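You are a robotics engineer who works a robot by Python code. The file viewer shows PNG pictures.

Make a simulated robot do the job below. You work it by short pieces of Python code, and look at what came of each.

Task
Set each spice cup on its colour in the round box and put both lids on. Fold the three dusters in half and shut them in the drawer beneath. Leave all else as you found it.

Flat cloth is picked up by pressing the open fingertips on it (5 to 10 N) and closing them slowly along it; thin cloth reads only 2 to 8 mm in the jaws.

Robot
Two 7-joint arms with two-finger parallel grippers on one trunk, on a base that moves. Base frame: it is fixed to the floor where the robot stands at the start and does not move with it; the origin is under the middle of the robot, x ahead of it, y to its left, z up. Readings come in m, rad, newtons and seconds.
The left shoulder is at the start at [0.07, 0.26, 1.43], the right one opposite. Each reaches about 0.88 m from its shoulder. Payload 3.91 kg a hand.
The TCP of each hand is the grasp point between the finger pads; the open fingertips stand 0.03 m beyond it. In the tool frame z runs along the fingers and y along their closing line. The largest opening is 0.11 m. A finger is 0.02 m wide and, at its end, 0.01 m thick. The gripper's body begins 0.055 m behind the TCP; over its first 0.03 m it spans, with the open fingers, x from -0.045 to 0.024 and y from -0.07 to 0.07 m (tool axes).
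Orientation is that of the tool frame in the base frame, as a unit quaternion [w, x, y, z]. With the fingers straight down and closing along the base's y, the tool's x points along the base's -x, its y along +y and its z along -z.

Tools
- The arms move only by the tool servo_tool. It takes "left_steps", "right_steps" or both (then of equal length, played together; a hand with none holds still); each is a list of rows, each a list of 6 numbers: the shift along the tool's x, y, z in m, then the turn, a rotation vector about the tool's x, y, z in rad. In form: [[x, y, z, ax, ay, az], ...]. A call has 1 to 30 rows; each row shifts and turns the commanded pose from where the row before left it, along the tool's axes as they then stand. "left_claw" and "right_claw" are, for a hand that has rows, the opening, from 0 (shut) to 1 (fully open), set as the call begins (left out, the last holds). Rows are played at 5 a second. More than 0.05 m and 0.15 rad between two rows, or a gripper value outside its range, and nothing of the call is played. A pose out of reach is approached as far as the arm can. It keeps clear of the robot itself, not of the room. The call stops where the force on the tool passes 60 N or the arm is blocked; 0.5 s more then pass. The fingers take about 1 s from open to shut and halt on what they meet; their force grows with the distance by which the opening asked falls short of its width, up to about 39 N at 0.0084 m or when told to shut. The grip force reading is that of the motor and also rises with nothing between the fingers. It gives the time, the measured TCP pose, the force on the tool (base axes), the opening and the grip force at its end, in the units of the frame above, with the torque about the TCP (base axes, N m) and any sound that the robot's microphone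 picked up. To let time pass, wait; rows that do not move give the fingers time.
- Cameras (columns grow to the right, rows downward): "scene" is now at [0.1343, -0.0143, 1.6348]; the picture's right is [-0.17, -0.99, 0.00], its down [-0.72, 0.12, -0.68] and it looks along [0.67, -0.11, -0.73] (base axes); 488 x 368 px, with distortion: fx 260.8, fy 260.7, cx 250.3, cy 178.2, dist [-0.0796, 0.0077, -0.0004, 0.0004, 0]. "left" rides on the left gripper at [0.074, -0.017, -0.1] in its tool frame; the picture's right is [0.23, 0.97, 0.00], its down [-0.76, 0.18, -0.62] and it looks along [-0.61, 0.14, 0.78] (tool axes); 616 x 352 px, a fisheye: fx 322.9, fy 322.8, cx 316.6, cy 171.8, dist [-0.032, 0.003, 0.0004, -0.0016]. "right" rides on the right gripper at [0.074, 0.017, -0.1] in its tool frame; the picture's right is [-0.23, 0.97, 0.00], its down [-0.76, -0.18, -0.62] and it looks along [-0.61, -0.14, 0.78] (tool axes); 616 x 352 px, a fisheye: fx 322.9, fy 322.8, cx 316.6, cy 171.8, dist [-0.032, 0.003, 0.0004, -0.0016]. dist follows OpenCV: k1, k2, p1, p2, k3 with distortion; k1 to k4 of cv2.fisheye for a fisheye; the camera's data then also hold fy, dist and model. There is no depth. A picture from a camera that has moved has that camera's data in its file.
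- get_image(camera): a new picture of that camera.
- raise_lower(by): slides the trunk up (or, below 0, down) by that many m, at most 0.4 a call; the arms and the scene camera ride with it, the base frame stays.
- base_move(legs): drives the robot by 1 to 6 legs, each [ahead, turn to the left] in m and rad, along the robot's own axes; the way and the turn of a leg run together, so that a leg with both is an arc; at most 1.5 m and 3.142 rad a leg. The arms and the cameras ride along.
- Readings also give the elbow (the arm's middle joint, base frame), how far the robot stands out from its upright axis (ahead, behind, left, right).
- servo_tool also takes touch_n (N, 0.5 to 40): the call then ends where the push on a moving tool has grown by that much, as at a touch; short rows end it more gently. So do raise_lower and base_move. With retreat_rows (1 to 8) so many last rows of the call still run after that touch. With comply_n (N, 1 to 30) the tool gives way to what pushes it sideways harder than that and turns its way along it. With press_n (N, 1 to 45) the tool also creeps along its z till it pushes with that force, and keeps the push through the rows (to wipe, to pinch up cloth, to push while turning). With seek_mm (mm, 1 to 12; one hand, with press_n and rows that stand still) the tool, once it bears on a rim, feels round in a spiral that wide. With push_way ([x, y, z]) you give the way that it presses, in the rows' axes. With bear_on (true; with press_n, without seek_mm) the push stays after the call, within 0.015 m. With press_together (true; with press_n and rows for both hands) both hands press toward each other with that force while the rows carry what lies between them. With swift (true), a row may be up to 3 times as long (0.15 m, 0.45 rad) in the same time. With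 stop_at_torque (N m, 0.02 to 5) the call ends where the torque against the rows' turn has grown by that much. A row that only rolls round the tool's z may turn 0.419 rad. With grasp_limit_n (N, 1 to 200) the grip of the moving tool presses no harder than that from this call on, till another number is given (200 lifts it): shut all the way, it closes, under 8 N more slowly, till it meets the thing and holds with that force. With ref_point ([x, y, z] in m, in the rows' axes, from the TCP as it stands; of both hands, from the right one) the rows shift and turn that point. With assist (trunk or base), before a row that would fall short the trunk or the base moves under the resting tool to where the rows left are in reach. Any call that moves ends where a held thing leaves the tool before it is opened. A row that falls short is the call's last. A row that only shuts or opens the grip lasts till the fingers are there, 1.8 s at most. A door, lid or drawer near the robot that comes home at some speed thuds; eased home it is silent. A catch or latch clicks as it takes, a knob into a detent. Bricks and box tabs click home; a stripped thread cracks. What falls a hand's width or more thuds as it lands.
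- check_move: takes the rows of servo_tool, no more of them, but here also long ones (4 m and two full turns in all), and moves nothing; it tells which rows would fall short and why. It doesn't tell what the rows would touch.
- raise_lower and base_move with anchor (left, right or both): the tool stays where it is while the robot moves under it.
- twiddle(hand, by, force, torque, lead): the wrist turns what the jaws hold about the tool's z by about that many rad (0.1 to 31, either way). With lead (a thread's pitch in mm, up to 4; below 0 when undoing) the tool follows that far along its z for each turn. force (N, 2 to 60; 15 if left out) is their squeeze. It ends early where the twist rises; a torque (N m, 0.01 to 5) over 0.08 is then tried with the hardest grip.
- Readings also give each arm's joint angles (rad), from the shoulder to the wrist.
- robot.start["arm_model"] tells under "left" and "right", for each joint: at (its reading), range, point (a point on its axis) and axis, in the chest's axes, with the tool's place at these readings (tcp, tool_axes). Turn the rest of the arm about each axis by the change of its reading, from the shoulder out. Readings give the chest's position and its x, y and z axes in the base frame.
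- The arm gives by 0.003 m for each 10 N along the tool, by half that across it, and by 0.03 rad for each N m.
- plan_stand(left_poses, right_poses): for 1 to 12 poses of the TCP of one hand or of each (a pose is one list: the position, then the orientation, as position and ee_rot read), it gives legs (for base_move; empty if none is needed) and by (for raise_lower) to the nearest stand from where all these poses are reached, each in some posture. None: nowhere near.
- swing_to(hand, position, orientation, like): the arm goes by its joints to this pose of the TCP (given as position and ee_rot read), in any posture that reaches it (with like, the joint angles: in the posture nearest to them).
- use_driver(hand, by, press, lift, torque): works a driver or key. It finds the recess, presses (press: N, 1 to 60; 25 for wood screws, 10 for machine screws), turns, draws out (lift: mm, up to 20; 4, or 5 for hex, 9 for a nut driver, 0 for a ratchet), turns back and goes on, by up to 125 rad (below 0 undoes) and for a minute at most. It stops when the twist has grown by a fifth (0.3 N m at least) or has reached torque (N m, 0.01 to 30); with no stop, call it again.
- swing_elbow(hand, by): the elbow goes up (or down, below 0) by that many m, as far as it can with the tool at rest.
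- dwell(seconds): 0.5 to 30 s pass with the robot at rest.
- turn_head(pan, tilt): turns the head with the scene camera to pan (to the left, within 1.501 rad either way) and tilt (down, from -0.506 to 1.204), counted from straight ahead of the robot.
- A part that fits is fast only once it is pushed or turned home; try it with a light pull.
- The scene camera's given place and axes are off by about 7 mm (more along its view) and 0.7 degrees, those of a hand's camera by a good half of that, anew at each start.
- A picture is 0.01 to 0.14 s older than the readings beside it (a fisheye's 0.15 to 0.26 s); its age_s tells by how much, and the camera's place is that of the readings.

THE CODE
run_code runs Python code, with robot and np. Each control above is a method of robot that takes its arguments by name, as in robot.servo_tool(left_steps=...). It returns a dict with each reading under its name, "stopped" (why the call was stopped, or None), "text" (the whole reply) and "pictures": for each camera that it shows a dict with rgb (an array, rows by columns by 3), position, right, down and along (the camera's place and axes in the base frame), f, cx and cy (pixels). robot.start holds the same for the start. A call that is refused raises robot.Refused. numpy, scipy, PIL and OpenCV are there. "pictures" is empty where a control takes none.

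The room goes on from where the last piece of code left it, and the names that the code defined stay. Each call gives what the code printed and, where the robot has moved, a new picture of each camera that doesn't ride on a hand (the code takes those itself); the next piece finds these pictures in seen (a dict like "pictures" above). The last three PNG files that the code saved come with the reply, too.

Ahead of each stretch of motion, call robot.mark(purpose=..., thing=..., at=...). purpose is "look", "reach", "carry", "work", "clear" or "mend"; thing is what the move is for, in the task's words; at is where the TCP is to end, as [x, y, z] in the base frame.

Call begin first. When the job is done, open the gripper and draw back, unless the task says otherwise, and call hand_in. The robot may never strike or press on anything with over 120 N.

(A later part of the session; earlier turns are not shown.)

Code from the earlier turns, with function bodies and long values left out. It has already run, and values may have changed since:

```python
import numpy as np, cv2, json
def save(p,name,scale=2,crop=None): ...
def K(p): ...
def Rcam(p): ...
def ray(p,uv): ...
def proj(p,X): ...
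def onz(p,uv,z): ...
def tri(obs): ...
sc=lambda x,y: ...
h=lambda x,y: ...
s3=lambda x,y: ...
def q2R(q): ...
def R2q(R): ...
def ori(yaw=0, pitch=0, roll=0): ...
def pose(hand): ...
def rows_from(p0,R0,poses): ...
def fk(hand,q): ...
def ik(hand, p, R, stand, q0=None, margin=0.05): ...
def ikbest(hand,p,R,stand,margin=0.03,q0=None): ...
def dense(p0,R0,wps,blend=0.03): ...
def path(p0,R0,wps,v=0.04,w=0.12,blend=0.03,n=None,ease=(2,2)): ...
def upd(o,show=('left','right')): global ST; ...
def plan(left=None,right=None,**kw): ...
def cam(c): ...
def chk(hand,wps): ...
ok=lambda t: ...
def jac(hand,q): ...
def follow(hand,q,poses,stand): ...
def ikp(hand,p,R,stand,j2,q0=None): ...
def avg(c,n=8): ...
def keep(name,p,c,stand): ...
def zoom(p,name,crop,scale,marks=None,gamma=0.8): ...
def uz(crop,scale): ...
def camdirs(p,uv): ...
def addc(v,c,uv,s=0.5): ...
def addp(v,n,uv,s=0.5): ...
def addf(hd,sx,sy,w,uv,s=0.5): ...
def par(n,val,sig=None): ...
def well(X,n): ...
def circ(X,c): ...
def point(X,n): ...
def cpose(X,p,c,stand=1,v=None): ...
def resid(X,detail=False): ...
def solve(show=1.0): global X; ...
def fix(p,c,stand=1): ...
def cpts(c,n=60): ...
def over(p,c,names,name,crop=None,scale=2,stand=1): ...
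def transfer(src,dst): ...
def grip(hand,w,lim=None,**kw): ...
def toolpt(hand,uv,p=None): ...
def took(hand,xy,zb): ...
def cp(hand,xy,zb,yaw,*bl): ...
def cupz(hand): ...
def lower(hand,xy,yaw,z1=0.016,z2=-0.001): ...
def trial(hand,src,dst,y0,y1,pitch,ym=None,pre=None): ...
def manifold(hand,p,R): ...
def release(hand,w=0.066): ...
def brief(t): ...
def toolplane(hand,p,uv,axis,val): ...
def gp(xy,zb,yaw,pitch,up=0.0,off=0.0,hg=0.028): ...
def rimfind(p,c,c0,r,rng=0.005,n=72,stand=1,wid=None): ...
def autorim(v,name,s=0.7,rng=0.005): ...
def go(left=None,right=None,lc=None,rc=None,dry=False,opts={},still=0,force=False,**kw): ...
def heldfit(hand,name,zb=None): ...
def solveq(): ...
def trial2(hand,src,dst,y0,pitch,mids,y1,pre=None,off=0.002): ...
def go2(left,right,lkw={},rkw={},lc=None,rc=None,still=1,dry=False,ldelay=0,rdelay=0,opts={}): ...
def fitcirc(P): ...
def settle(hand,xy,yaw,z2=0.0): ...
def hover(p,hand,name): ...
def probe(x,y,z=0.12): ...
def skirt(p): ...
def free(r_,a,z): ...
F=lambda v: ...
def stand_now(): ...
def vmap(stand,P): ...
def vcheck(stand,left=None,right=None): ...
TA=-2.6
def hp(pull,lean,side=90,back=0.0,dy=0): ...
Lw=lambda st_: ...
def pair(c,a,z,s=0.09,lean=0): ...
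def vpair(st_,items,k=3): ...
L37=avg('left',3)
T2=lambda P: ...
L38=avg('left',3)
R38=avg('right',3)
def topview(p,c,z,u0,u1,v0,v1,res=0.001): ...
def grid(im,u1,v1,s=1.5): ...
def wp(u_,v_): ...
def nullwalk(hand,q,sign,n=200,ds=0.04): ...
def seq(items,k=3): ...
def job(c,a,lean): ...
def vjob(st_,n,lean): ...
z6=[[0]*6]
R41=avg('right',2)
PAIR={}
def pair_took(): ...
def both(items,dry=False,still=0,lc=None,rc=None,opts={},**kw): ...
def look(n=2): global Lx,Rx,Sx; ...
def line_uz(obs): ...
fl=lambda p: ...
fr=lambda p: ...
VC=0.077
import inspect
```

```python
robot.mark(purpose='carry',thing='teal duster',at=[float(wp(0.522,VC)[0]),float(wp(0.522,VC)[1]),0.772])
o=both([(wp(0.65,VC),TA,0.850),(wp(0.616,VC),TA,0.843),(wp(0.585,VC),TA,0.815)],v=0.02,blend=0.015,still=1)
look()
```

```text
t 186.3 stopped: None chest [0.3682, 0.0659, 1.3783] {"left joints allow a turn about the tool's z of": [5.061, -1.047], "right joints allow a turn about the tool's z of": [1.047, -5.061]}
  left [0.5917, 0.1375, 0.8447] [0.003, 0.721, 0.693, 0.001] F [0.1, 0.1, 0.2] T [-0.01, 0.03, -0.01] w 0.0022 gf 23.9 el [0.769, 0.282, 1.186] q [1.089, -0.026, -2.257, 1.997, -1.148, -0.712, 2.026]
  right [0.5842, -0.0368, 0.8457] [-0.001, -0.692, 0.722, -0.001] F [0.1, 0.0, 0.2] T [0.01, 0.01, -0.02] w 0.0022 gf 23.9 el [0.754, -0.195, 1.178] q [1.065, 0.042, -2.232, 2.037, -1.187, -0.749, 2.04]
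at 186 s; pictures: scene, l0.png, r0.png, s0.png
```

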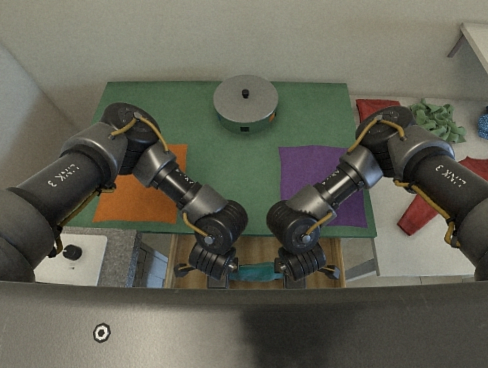

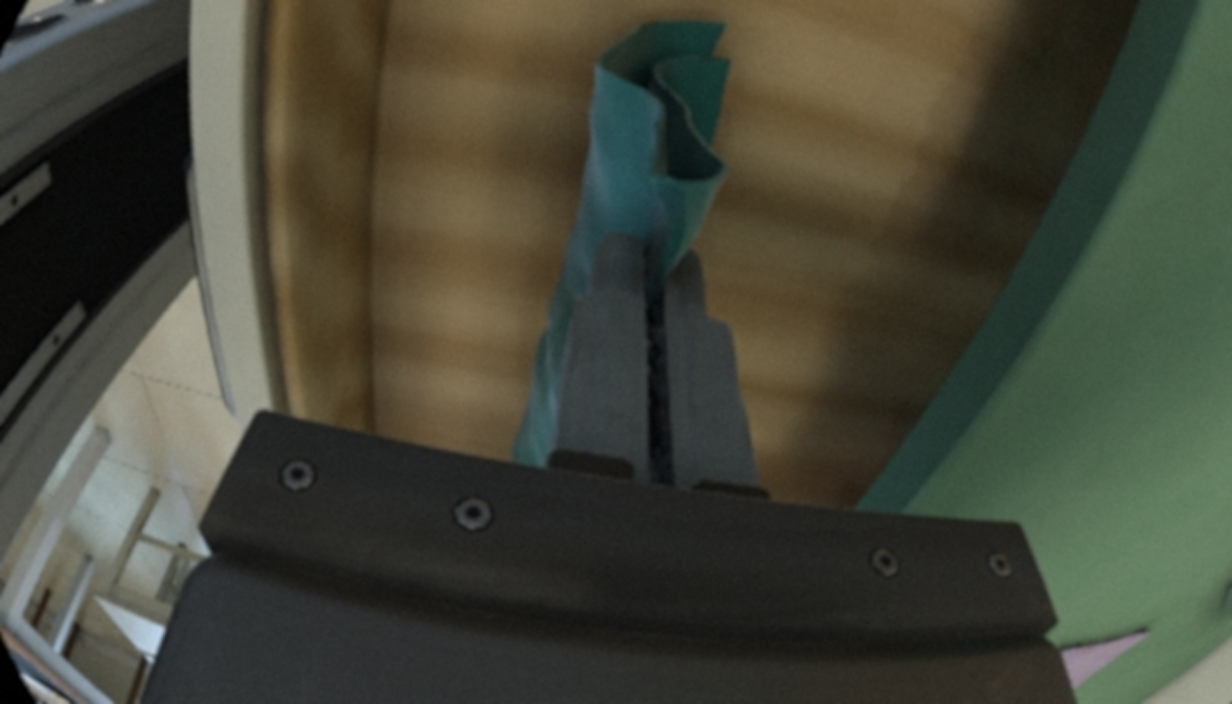

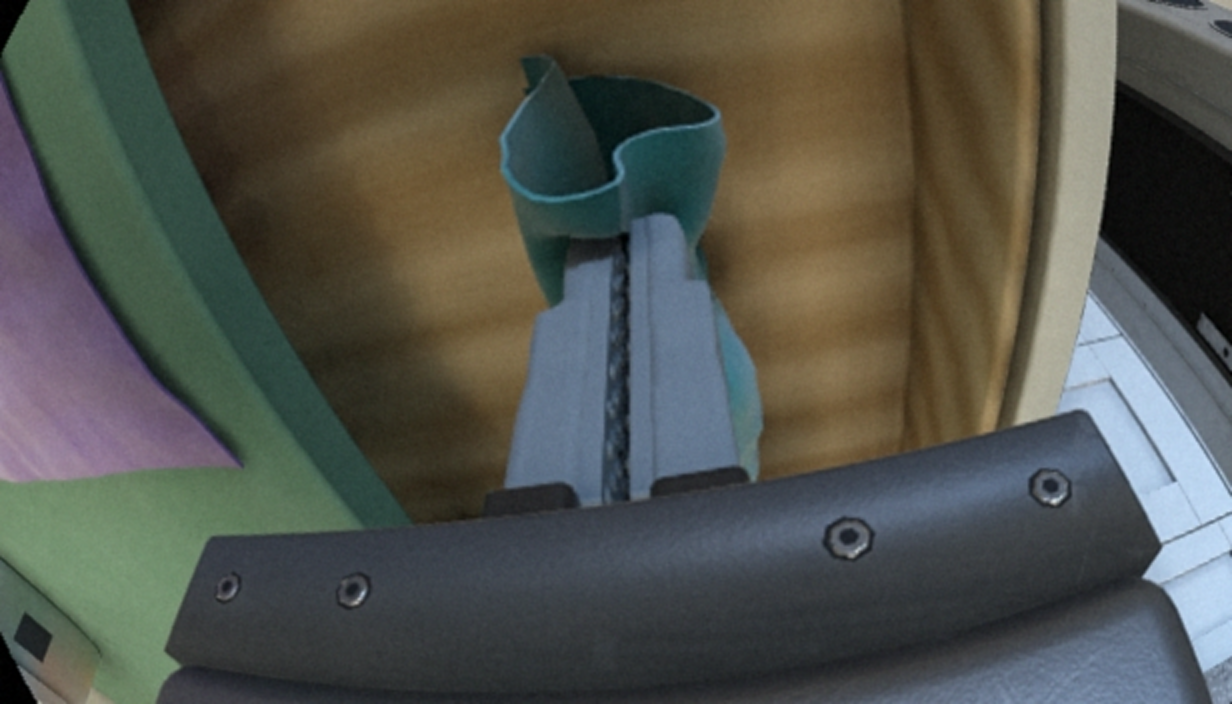

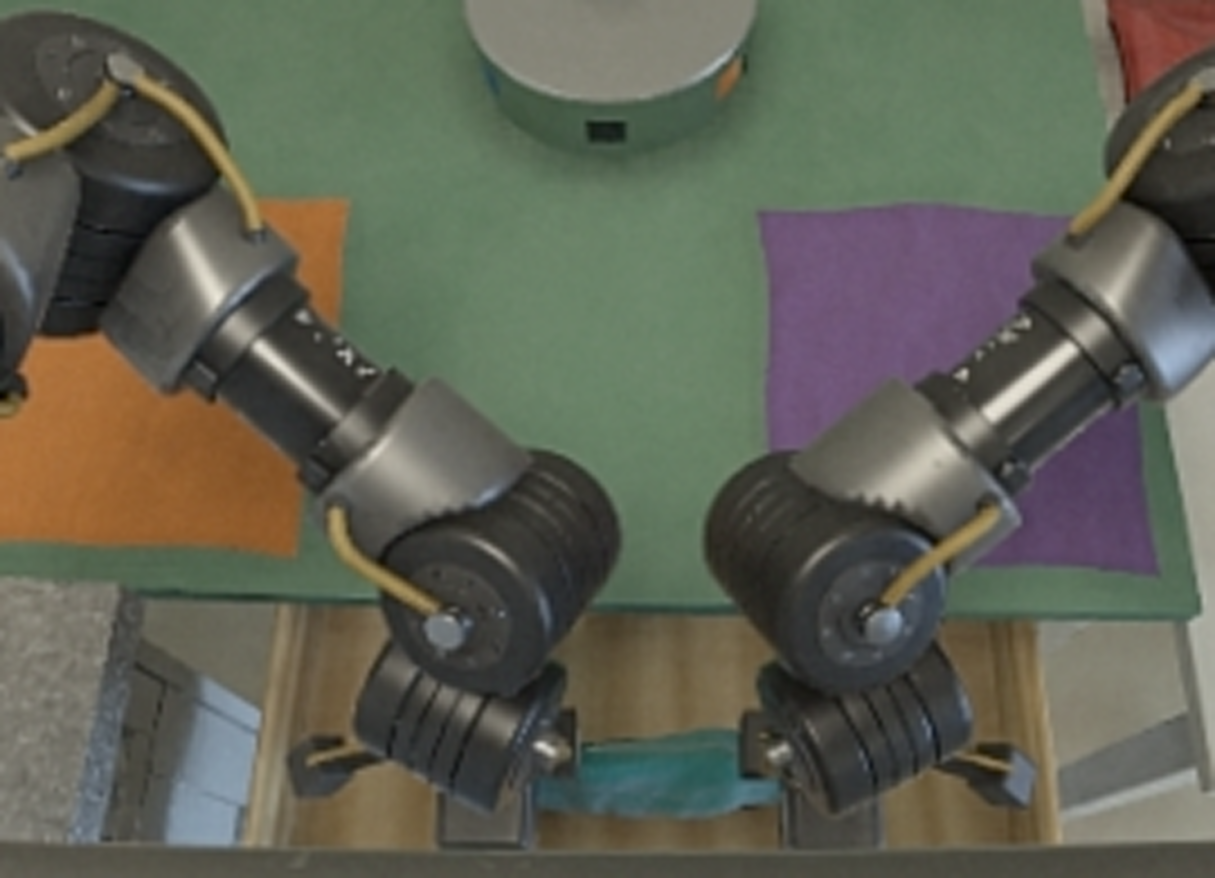

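```python
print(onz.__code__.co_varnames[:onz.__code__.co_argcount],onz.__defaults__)
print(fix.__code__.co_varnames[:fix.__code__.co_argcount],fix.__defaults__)
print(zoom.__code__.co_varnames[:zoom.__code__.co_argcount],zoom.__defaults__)
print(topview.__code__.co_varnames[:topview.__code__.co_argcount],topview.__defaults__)
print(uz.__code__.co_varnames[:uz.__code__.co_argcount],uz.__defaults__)
print(Lx.keys())
for nm,P,pts in [('L',Lx,[(724,23),(729,60),(645,22)]),('R',Rx,[(521,58),(550,57),(526,92),(575,76)])]:
    for p in pts:
        try:
            print(nm,p,np.round(T2(onz(P,h(*p),0.727)),4))
        except Exception as e:
            print('err',e); print(nm,p,np.round(T2(onz(P,*h(*p),0.727)),4))
```

```text
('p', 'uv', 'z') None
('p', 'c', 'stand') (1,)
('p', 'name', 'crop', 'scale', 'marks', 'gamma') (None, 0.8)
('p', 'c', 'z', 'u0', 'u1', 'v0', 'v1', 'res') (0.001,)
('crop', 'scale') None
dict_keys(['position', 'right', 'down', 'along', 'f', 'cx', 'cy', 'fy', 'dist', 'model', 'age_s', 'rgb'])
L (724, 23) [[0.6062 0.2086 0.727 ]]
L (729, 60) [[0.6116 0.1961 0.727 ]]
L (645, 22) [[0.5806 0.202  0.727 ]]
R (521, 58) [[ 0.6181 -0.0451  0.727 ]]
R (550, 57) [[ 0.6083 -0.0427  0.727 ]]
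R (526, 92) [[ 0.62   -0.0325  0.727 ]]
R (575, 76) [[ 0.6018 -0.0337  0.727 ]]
at 186 s; pictures: none, as the robot has not moved
```

```python
o=both([(wp(0.583,VC),TA,0.78)],v=0.02,still=1)
look()
```

```text
t 187.8 stopped: None chest [0.368, 0.0656, 1.3774] {"left joints allow a turn about the tool's z of": [4.887, -1.222], "right joints allow a turn about the tool's z of": [1.222, -4.887]}
  left [0.5896, 0.1385, 0.8106] [-0.001, 0.724, 0.69, -0.002] F [0.1, -0.7, 0.4] T [0.06, 0.02, -0.01] w 0.0022 gf 23.3 el [0.749, 0.307, 1.153] q [0.984, 0.04, -2.208, 1.883, -1.115, -0.75, 1.834]
  right [0.5819, -0.0379, 0.8097] [0.001, -0.688, 0.725, 0.001] F [0.0, 0.6, 0.3] T [-0.04, 0.0, -0.02] w 0.0022 gf 24.3 el [0.732, -0.219, 1.146] q [0.962, 0.11, -2.19, 1.92, -1.121, -0.798, 1.848]
at 188 s; pictures: scene, l0.png, r0.png, s0.png
```

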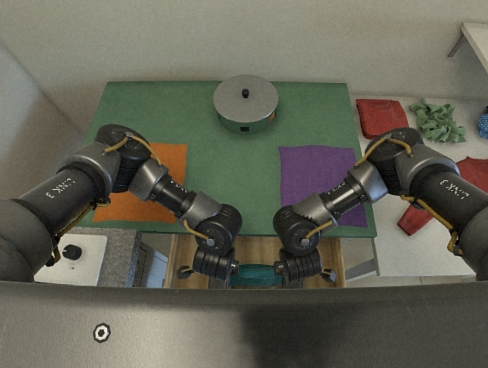

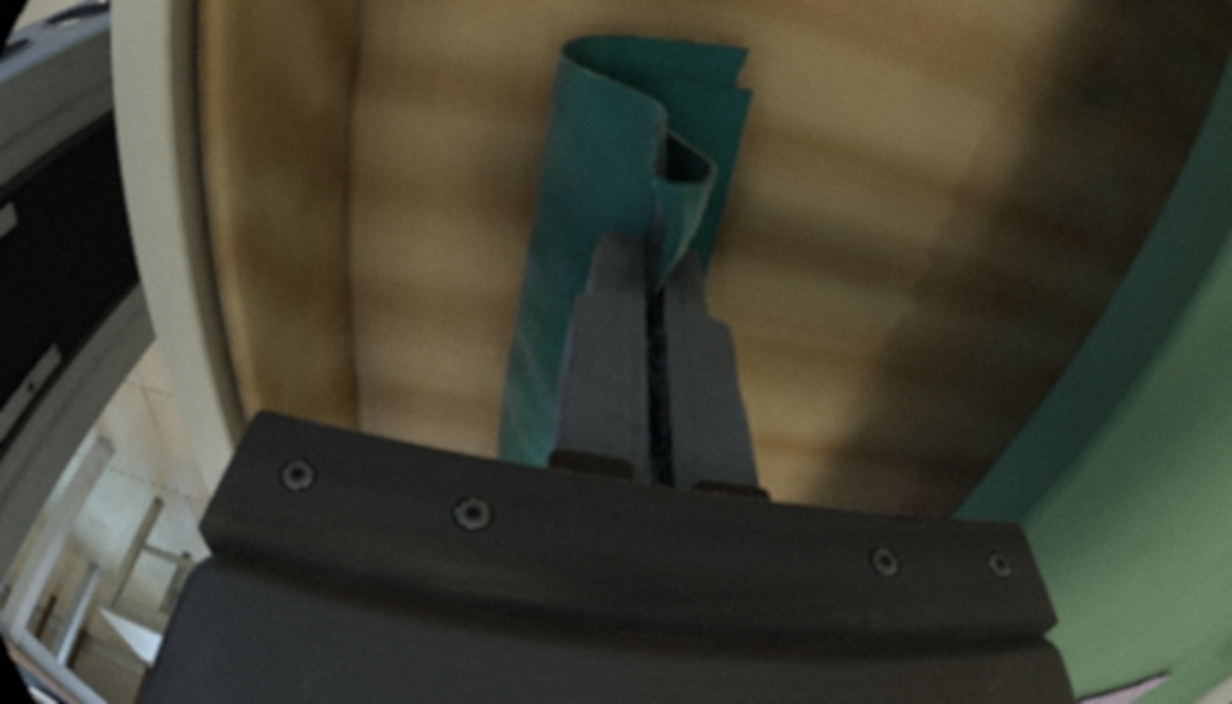

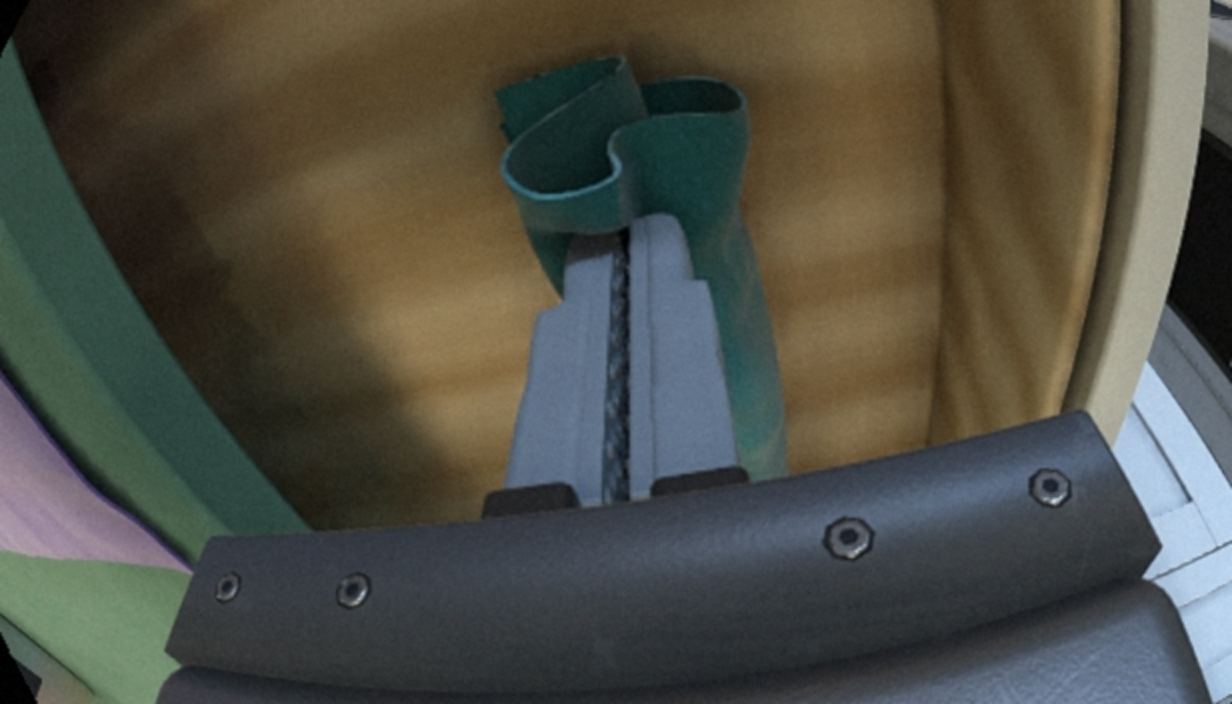

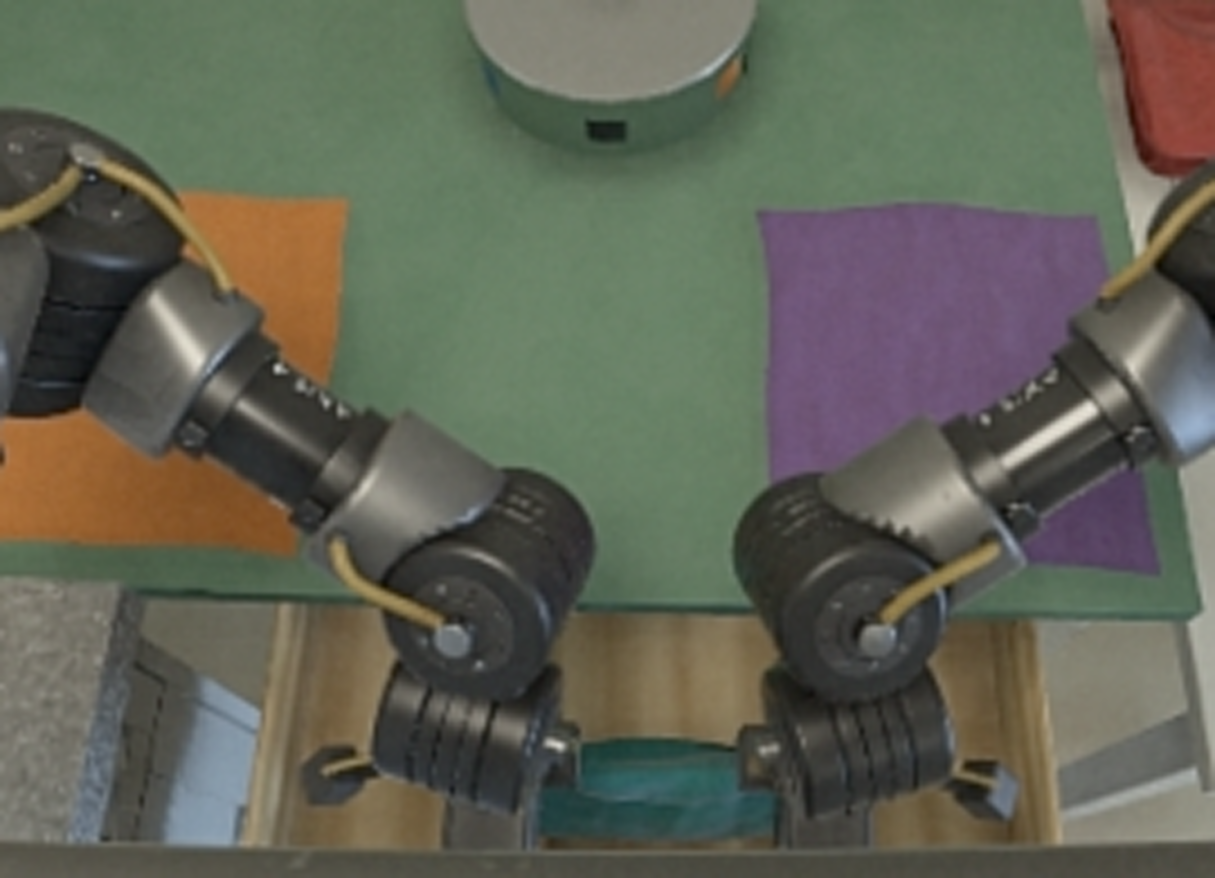

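```python
for nm,P,pts in [('L',Lx,[(748,49),(753,92),(590,36)]),('R',Rx,[(495,92),(500,125),(615,58),(700,78)])]:
    for p in pts:
        print(nm,p,np.round(T2(onz(P,h(*p),0.727)),4))
# inner front wall / floor junction
for nm,P,pts in [('L',Lx,[(357,20),(352,200),(358,400)]),('R',Rx,[(936,20),(942,200),(930,430)])]:
    for p in pts:
        print('wall',nm,p,np.round(T2(onz(P,h(*p),0.725)),4))
```

```text
L (748, 49) [[0.6065 0.2082 0.727 ]]
L (753, 92) [[0.6118 0.1957 0.727 ]]
L (590, 36) [[0.5617 0.201  0.727 ]]
R (495, 92) [[ 0.618  -0.0444  0.727 ]]
R (500, 125) [[ 0.6199 -0.0339  0.727 ]]
R (615, 58) [[ 0.5815 -0.0451  0.727 ]]
R (700, 78) [[ 0.5592 -0.0337  0.727 ]]
wall L (357, 20) [[0.4903 0.1959 0.725 ]]
wall L (352, 200) [[0.4916 0.1328 0.725 ]]
wall L (358, 400) [[0.4904 0.0362 0.725 ]]
wall R (936, 20) [[ 0.4835 -0.0413  0.725 ]]
wall R (942, 200) [[0.4838 0.0222 0.725 ]]
wall R (930, 430) [[0.4818 0.1393 0.725 ]]
at 188 s; pictures: none, as the robot has not moved
```

```python
robot.mark(purpose='mend',thing='teal duster',at=[float(wp(0.668,VC)[0]),float(wp(0.668,VC)[1]),0.892])
o=both([(wp(0.603,VC),TA,0.868,0,0.03),(wp(0.668,VC),TA,0.866)],v=0.022,still=1)
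look()
```

```text
t 190.3 stopped: None chest [0.3679, 0.0656, 1.3778] {"left joints allow a turn about the tool's z of": [4.887, -1.047], "right joints allow a turn about the tool's z of": [1.047, -4.887]}
  left [0.6748, 0.1333, 0.8957] [-0.002, 0.724, 0.69, 0.001] F [0.3, 0.3, 0.6] T [-0.04, 0.05, -0.01] w 0.0022 gf 24.0 el [0.8, 0.314, 1.248] q [1.262, 0.065, -2.11, 1.99, -1.176, -0.501, 1.885]
  right [0.6672, -0.0403, 0.8961] [-0.001, -0.691, 0.723, -0.002] F [0.0, 0.5, 0.1] T [-0.06, 0.0, -0.03] w 0.0022 gf 23.7 el [0.785, -0.228, 1.243] q [1.248, 0.133, -2.105, 2.042, -1.192, -0.543, 1.913]
at 190 s; pictures: scene, l0.png, r0.png, s0.png
```

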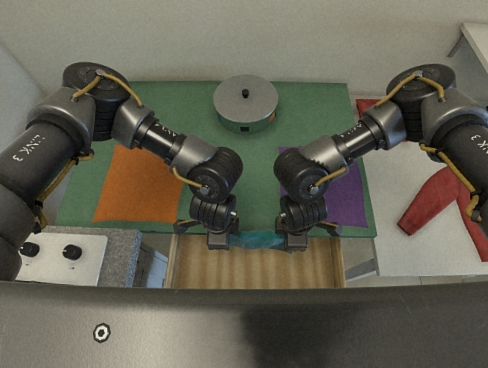

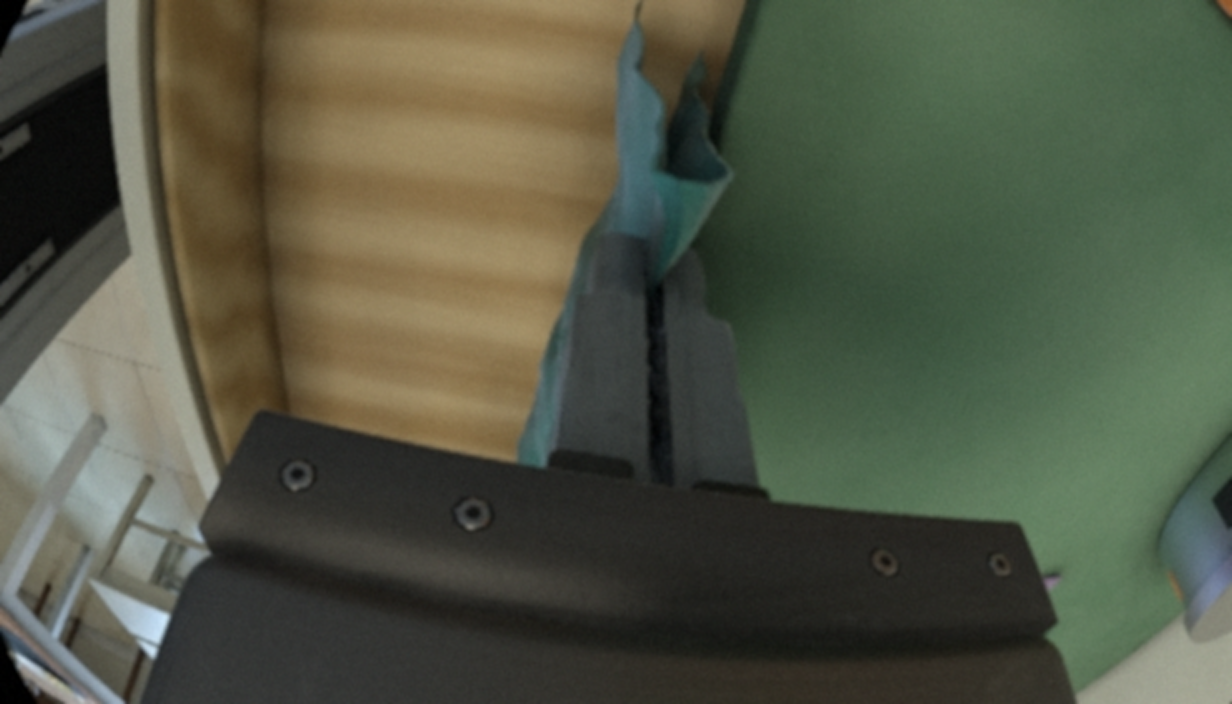

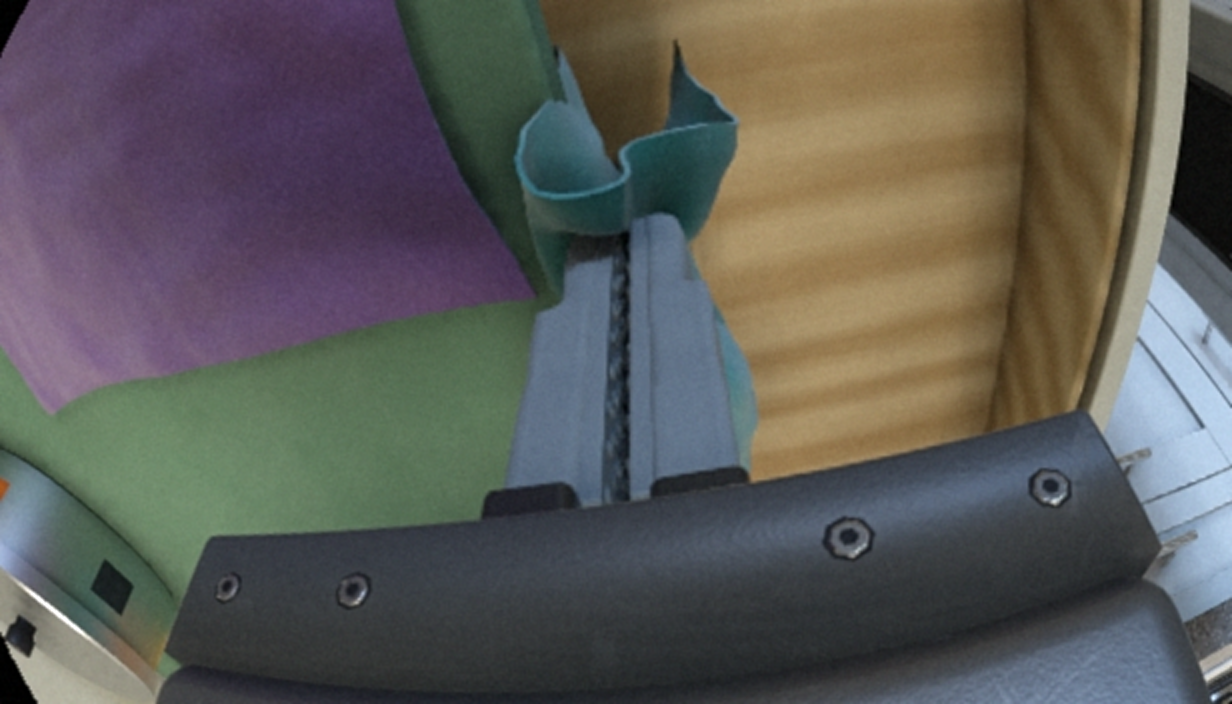

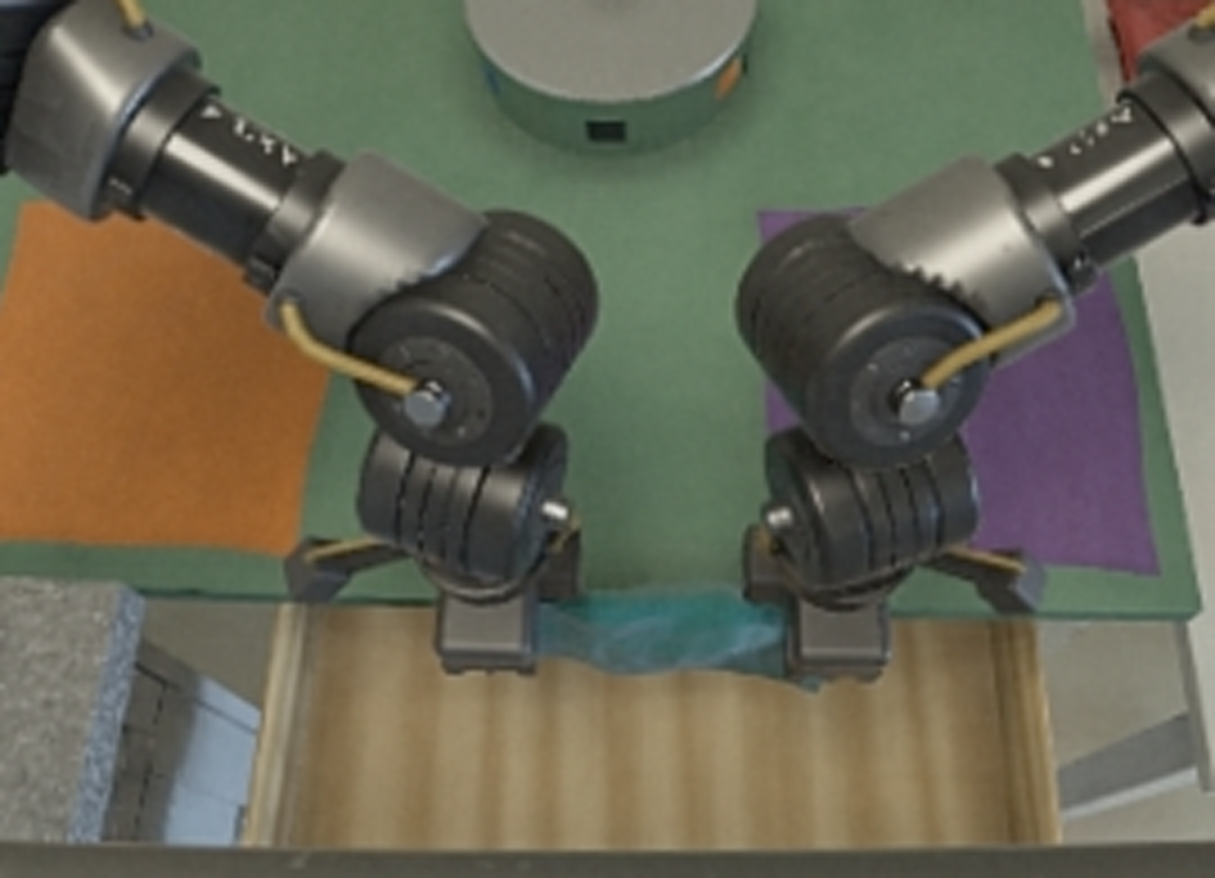

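```python
robot.mark(purpose='carry',thing='teal duster',at=[float(wp(0.53,VC)[0]),float(wp(0.53,VC)[1]),0.772])
o=both([(wp(0.665,VC),TA,0.850),(wp(0.644,VC),TA,0.843),(wp(0.57,VC),TA,0.77)],v=0.02,blend=0.012,still=1)
look()
```

```text
t 192.8 stopped: None chest [0.368, 0.066, 1.3779] {"left joints allow a turn about the tool's z of": [4.887, -1.222], "right joints allow a turn about the tool's z of": [1.222, -4.887]}
  left [0.5762, 0.1395, 0.7997] [0.003, 0.721, 0.693, 0.001] F [0.2, -0.1, 0.6] T [0.01, 0.04, -0.01] w 0.0022 gf 24.1 el [0.738, 0.307, 1.139] q [0.939, 0.04, -2.217, 1.864, -1.108, -0.798, 1.829]
  right [0.5683, -0.0364, 0.8001] [0.002, -0.691, 0.723, 0.002] F [-0.3, 0.3, 0.5] T [-0.03, -0.04, -0.02] w 0.0022 gf 23.9 el [0.721, -0.218, 1.134] q [0.918, 0.106, -2.196, 1.901, -1.112, -0.833, 1.826]
at 193 s; pictures: scene, l0.png, r0.png, s0.png
```

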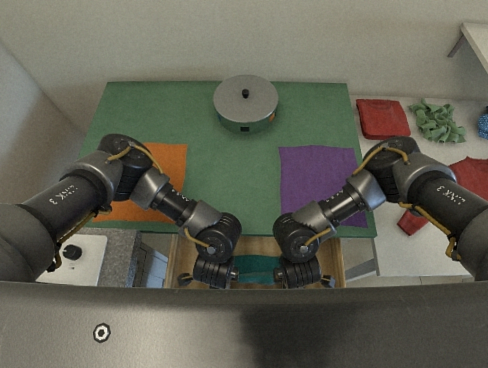

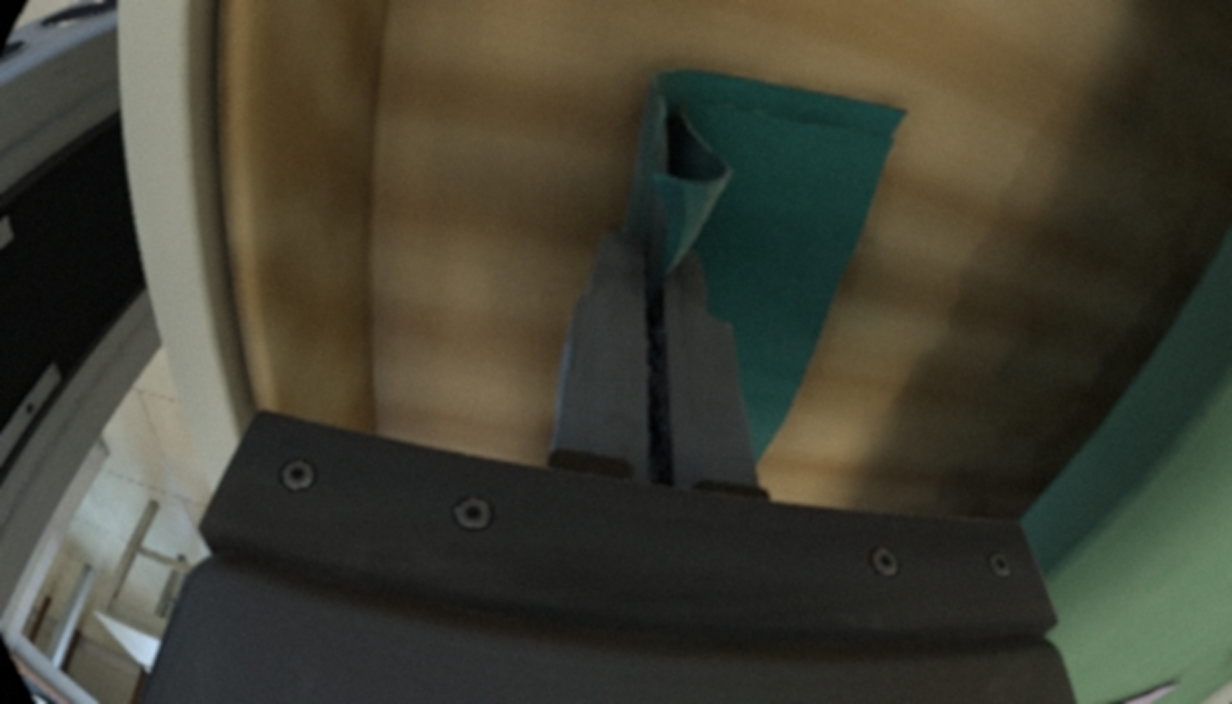

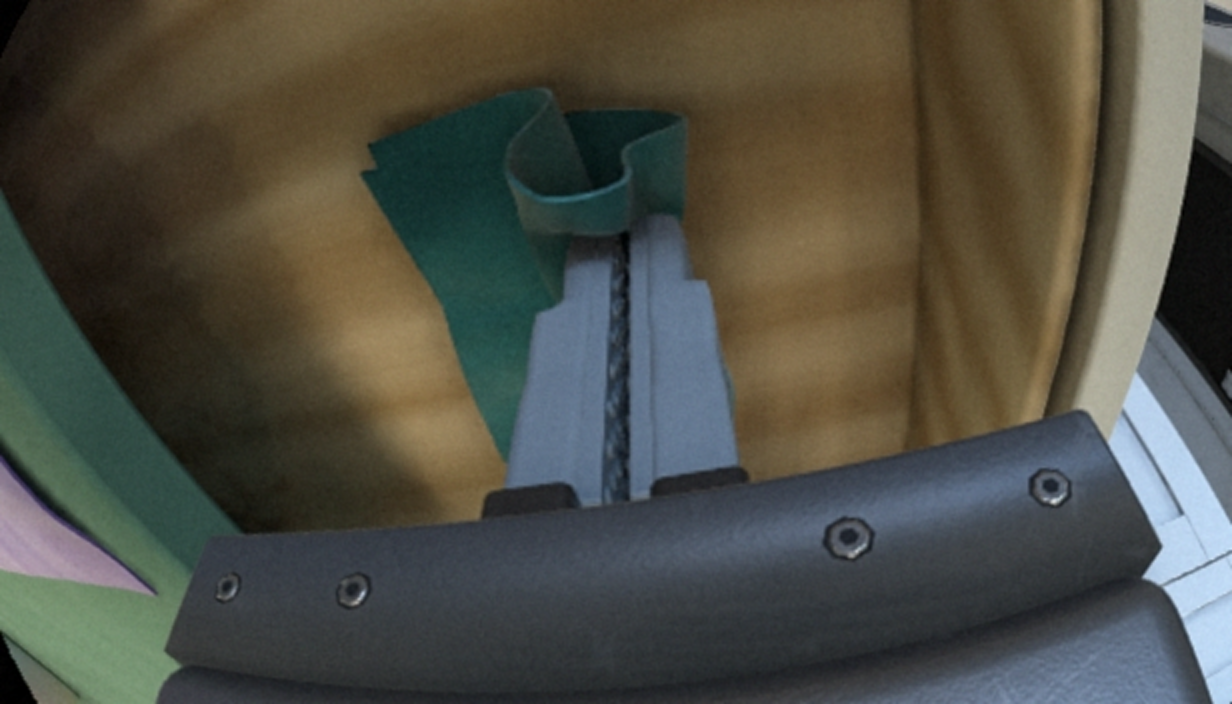

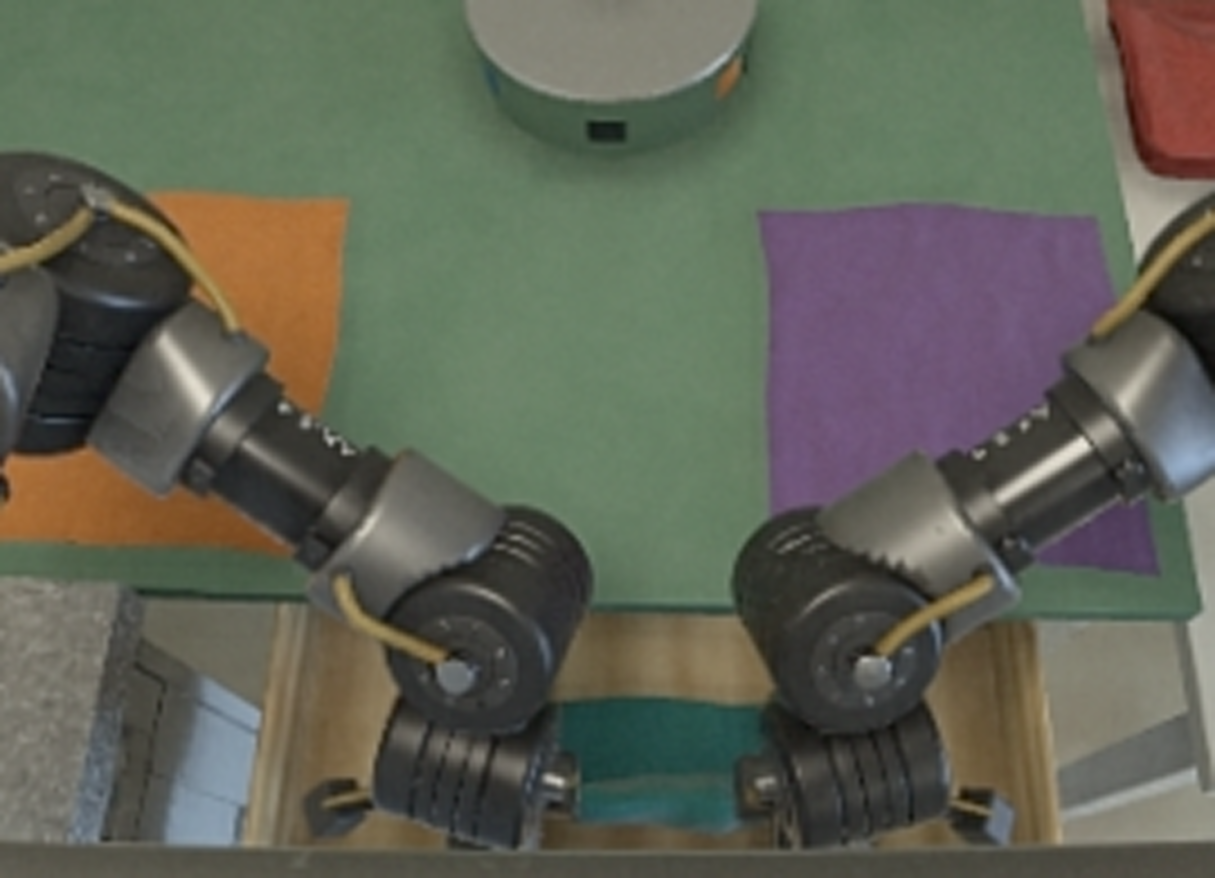

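```python
for nm,P,pts in [('L',Lx,[(907,111),(893,138)]),('R',Rx,[(368,146),(361,173)])]:
    for p in pts:
        print(nm,p,np.round(T2(onz(P,h(*p),0.727)),4))
o=both([(wp(0.54,VC),TA,0.744),(wp(0.522,VC),TA,0.738)],v=0.018,blend=0.01,still=1)
look()
```

```text
L (907, 111) [[0.6429 0.2079 0.727 ]]
L (893, 138) [[0.642  0.1982 0.727 ]]
R (368, 146) [[ 0.6451 -0.0416  0.727 ]]
R (361, 173) [[ 0.6511 -0.034   0.727 ]]
t 194.4 stopped: None chest [0.3678, 0.0654, 1.3779] {"left joints allow a turn about the tool's z of": [4.887, -1.745], "right joints allow a turn about the tool's z of": [5.236, -4.887]}
  left [0.5288, 0.1409, 0.7684] [-0.004, 0.725, 0.689, 0.001] F [0.4, -0.1, 0.0] T [0.0, 0.04, -0.01] w 0.0022 gf 23.7 el [0.7, 0.31, 1.098] q [0.791, 0.044, -2.215, 1.789, -1.096, -0.897, 1.761]
  right [0.5208, -0.0346, 0.7684] [-0.001, -0.691, 0.723, -0.002] F [0.2, 0.4, 0.4] T [-0.03, 0.01, -0.02] w 0.0022 gf 23.9 el [0.68, -0.218, 1.092] q [0.764, 0.11, -2.189, 1.824, -1.094, -0.946, 1.763]
at 194 s; pictures: scene, l0.png, r0.png, s0.png
```

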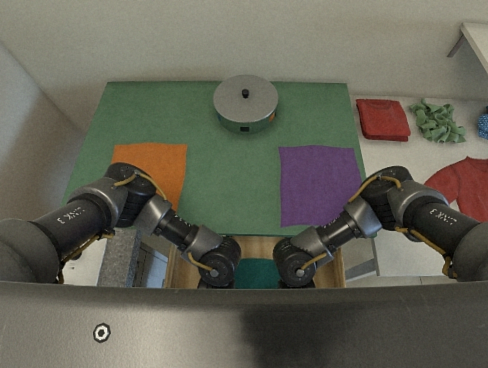

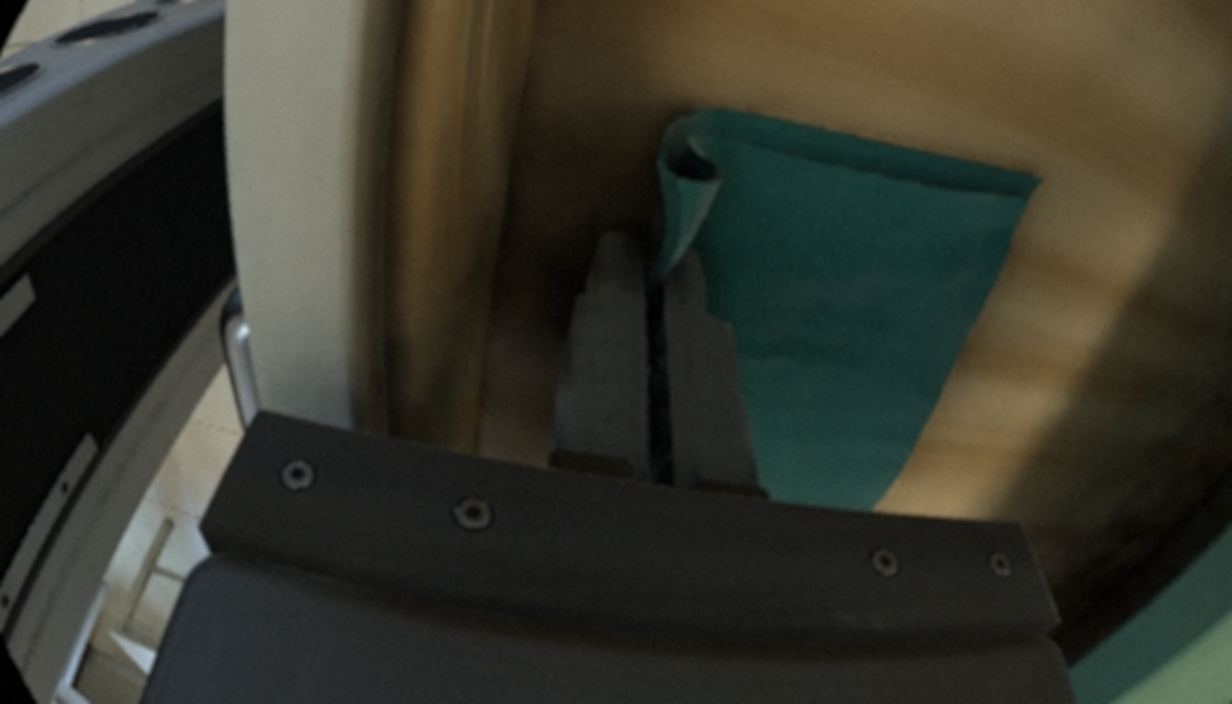

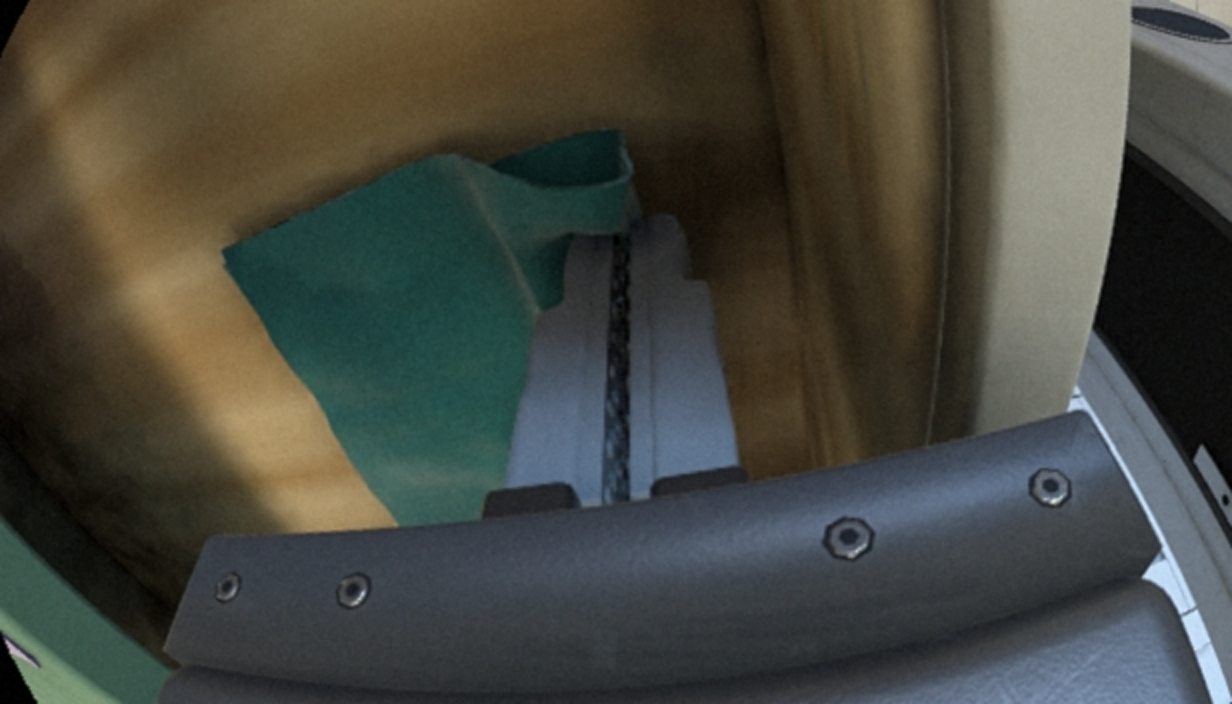

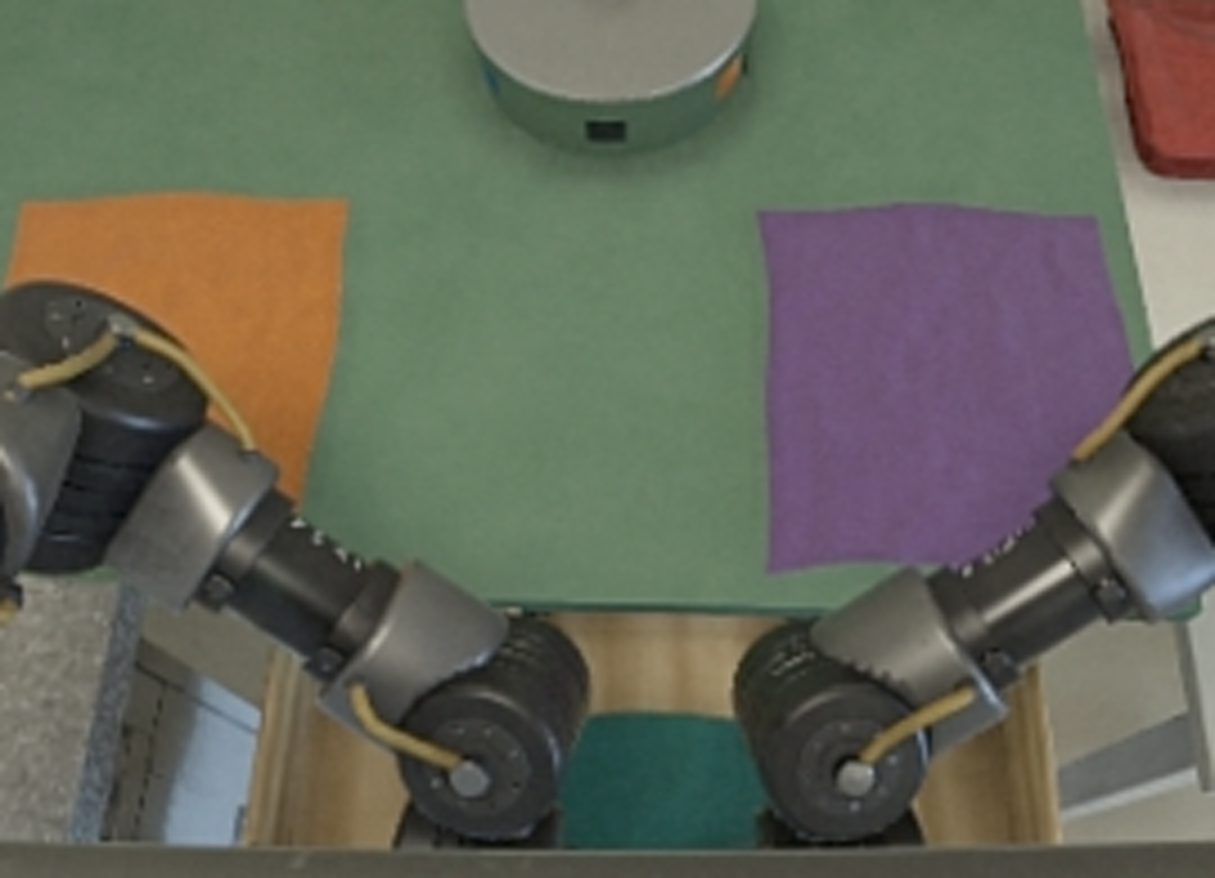

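```python
robot.mark(purpose='clear',thing='teal duster',at=[float(wp(0.57,VC)[0]),float(wp(0.57,VC)[1]),0.92])
o=robot.servo_tool(left_steps=z6*2,right_steps=z6*2,left_claw=0.015/0.11,right_claw=0.015/0.11); upd(o)
o=both([(wp(0.524,VC),TA,0.79,0,0.02),(wp(0.58,VC),TA,0.89)],v=0.025,still=1)
look()
```

```text
t 195.2 stopped: None chest [0.3679, 0.0658, 1.3779] {"left joints allow a turn about the tool's z of": [4.887, -1.745], "right joints allow a turn about the tool's z of": [5.236, -4.887]}
  left [0.5294, 0.141, 0.7682] [-0.004, 0.725, 0.688, 0.001] F [0.4, 0.0, 0.1] T [0.0, 0.06, -0.01] w 0.0152 gf 0.1 el [0.7, 0.31, 1.098] q [0.791, 0.044, -2.215, 1.787, -1.094, -0.895, 1.759]
    {'left_mean force': [0.57, -0.06, 0.2]}
  right [0.521, -0.0345, 0.7684] [-0.001, -0.691, 0.723, -0.001] F [-0.1, 0.4, 0.5] T [-0.06, 0.0, 0.0] w 0.0152 gf 0.0 el [0.68, -0.218, 1.092] q [0.764, 0.11, -2.189, 1.822, -1.094, -0.946, 1.761]
    {'right_mean force': [0.05, 0.29, 0.54]}
10 rows; left hand would fall short: row 6 (row 6: the arm would meet the other arm; short by 0.021 m and 0.0 rad; another posture of the arm reaches the last pose; with assist the robot looks for a place from which the rows are in reach)
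Traceback (most recent call last):
  File "code114", line 3, in <module>
    o=both([(wp(0.524,VC),TA,0.79,0,0.02),(wp(0.58,VC),TA,0.89)],v=0.025,still=1)
  File "code103", line 11, in both
    return go(left=Lw,right=Rw,dry=dry,still=still,lc=lc,rc=rc,opts=opts,**kw)
  File "code43", line 11, in go
    if not force: raise Exception('not in reach')
                  ^^^^^^^^^^^^^^^^^^^^^^^^^^^^^^^
Exception: not in reach
at 195 s; pictures: scene
```

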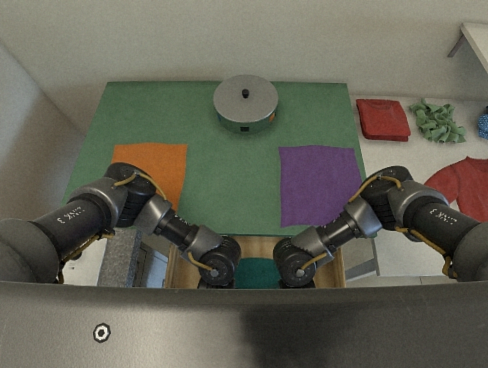

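```python
look()
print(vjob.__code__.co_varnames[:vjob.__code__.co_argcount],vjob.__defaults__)
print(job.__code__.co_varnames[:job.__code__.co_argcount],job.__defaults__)
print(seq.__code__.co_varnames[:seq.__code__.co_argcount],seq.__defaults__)
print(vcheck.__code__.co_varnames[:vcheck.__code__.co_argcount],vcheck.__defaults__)
def up(items,**kw):
    Lw=[];Rw=[]
    for it in items:
        c,a,z,s=it[:4]; l,r=pair(c,a,z,s)
        Lw.append(tuple(l)+tuple(it[4:]));Rw.append(tuple(r)+tuple(it[4:]))
    return go(left=Lw,right=Rw,**kw)
for items in ([(wp(0.526,VC),TA,0.775,0.088,0.015),(wp(0.62,VC),TA,0.89,0.09)],
              [(wp(0.526,VC),TA,0.775,0.088,0.015),(wp(0.60,VC),TA,0.89,0.10)],
              [(wp(0.526,VC),TA,0.775,0.09,0.015),(wp(0.60,VC),TA,0.87,0.11)]):
    try: up(items,dry=True,v=0.025)
    except Exception as e: print(e)
```

```text
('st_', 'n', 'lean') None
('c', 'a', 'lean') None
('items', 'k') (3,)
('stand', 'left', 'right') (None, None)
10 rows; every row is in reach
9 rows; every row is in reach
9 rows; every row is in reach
at 195 s; pictures: scene, l0.png, r0.png, s0.png
```

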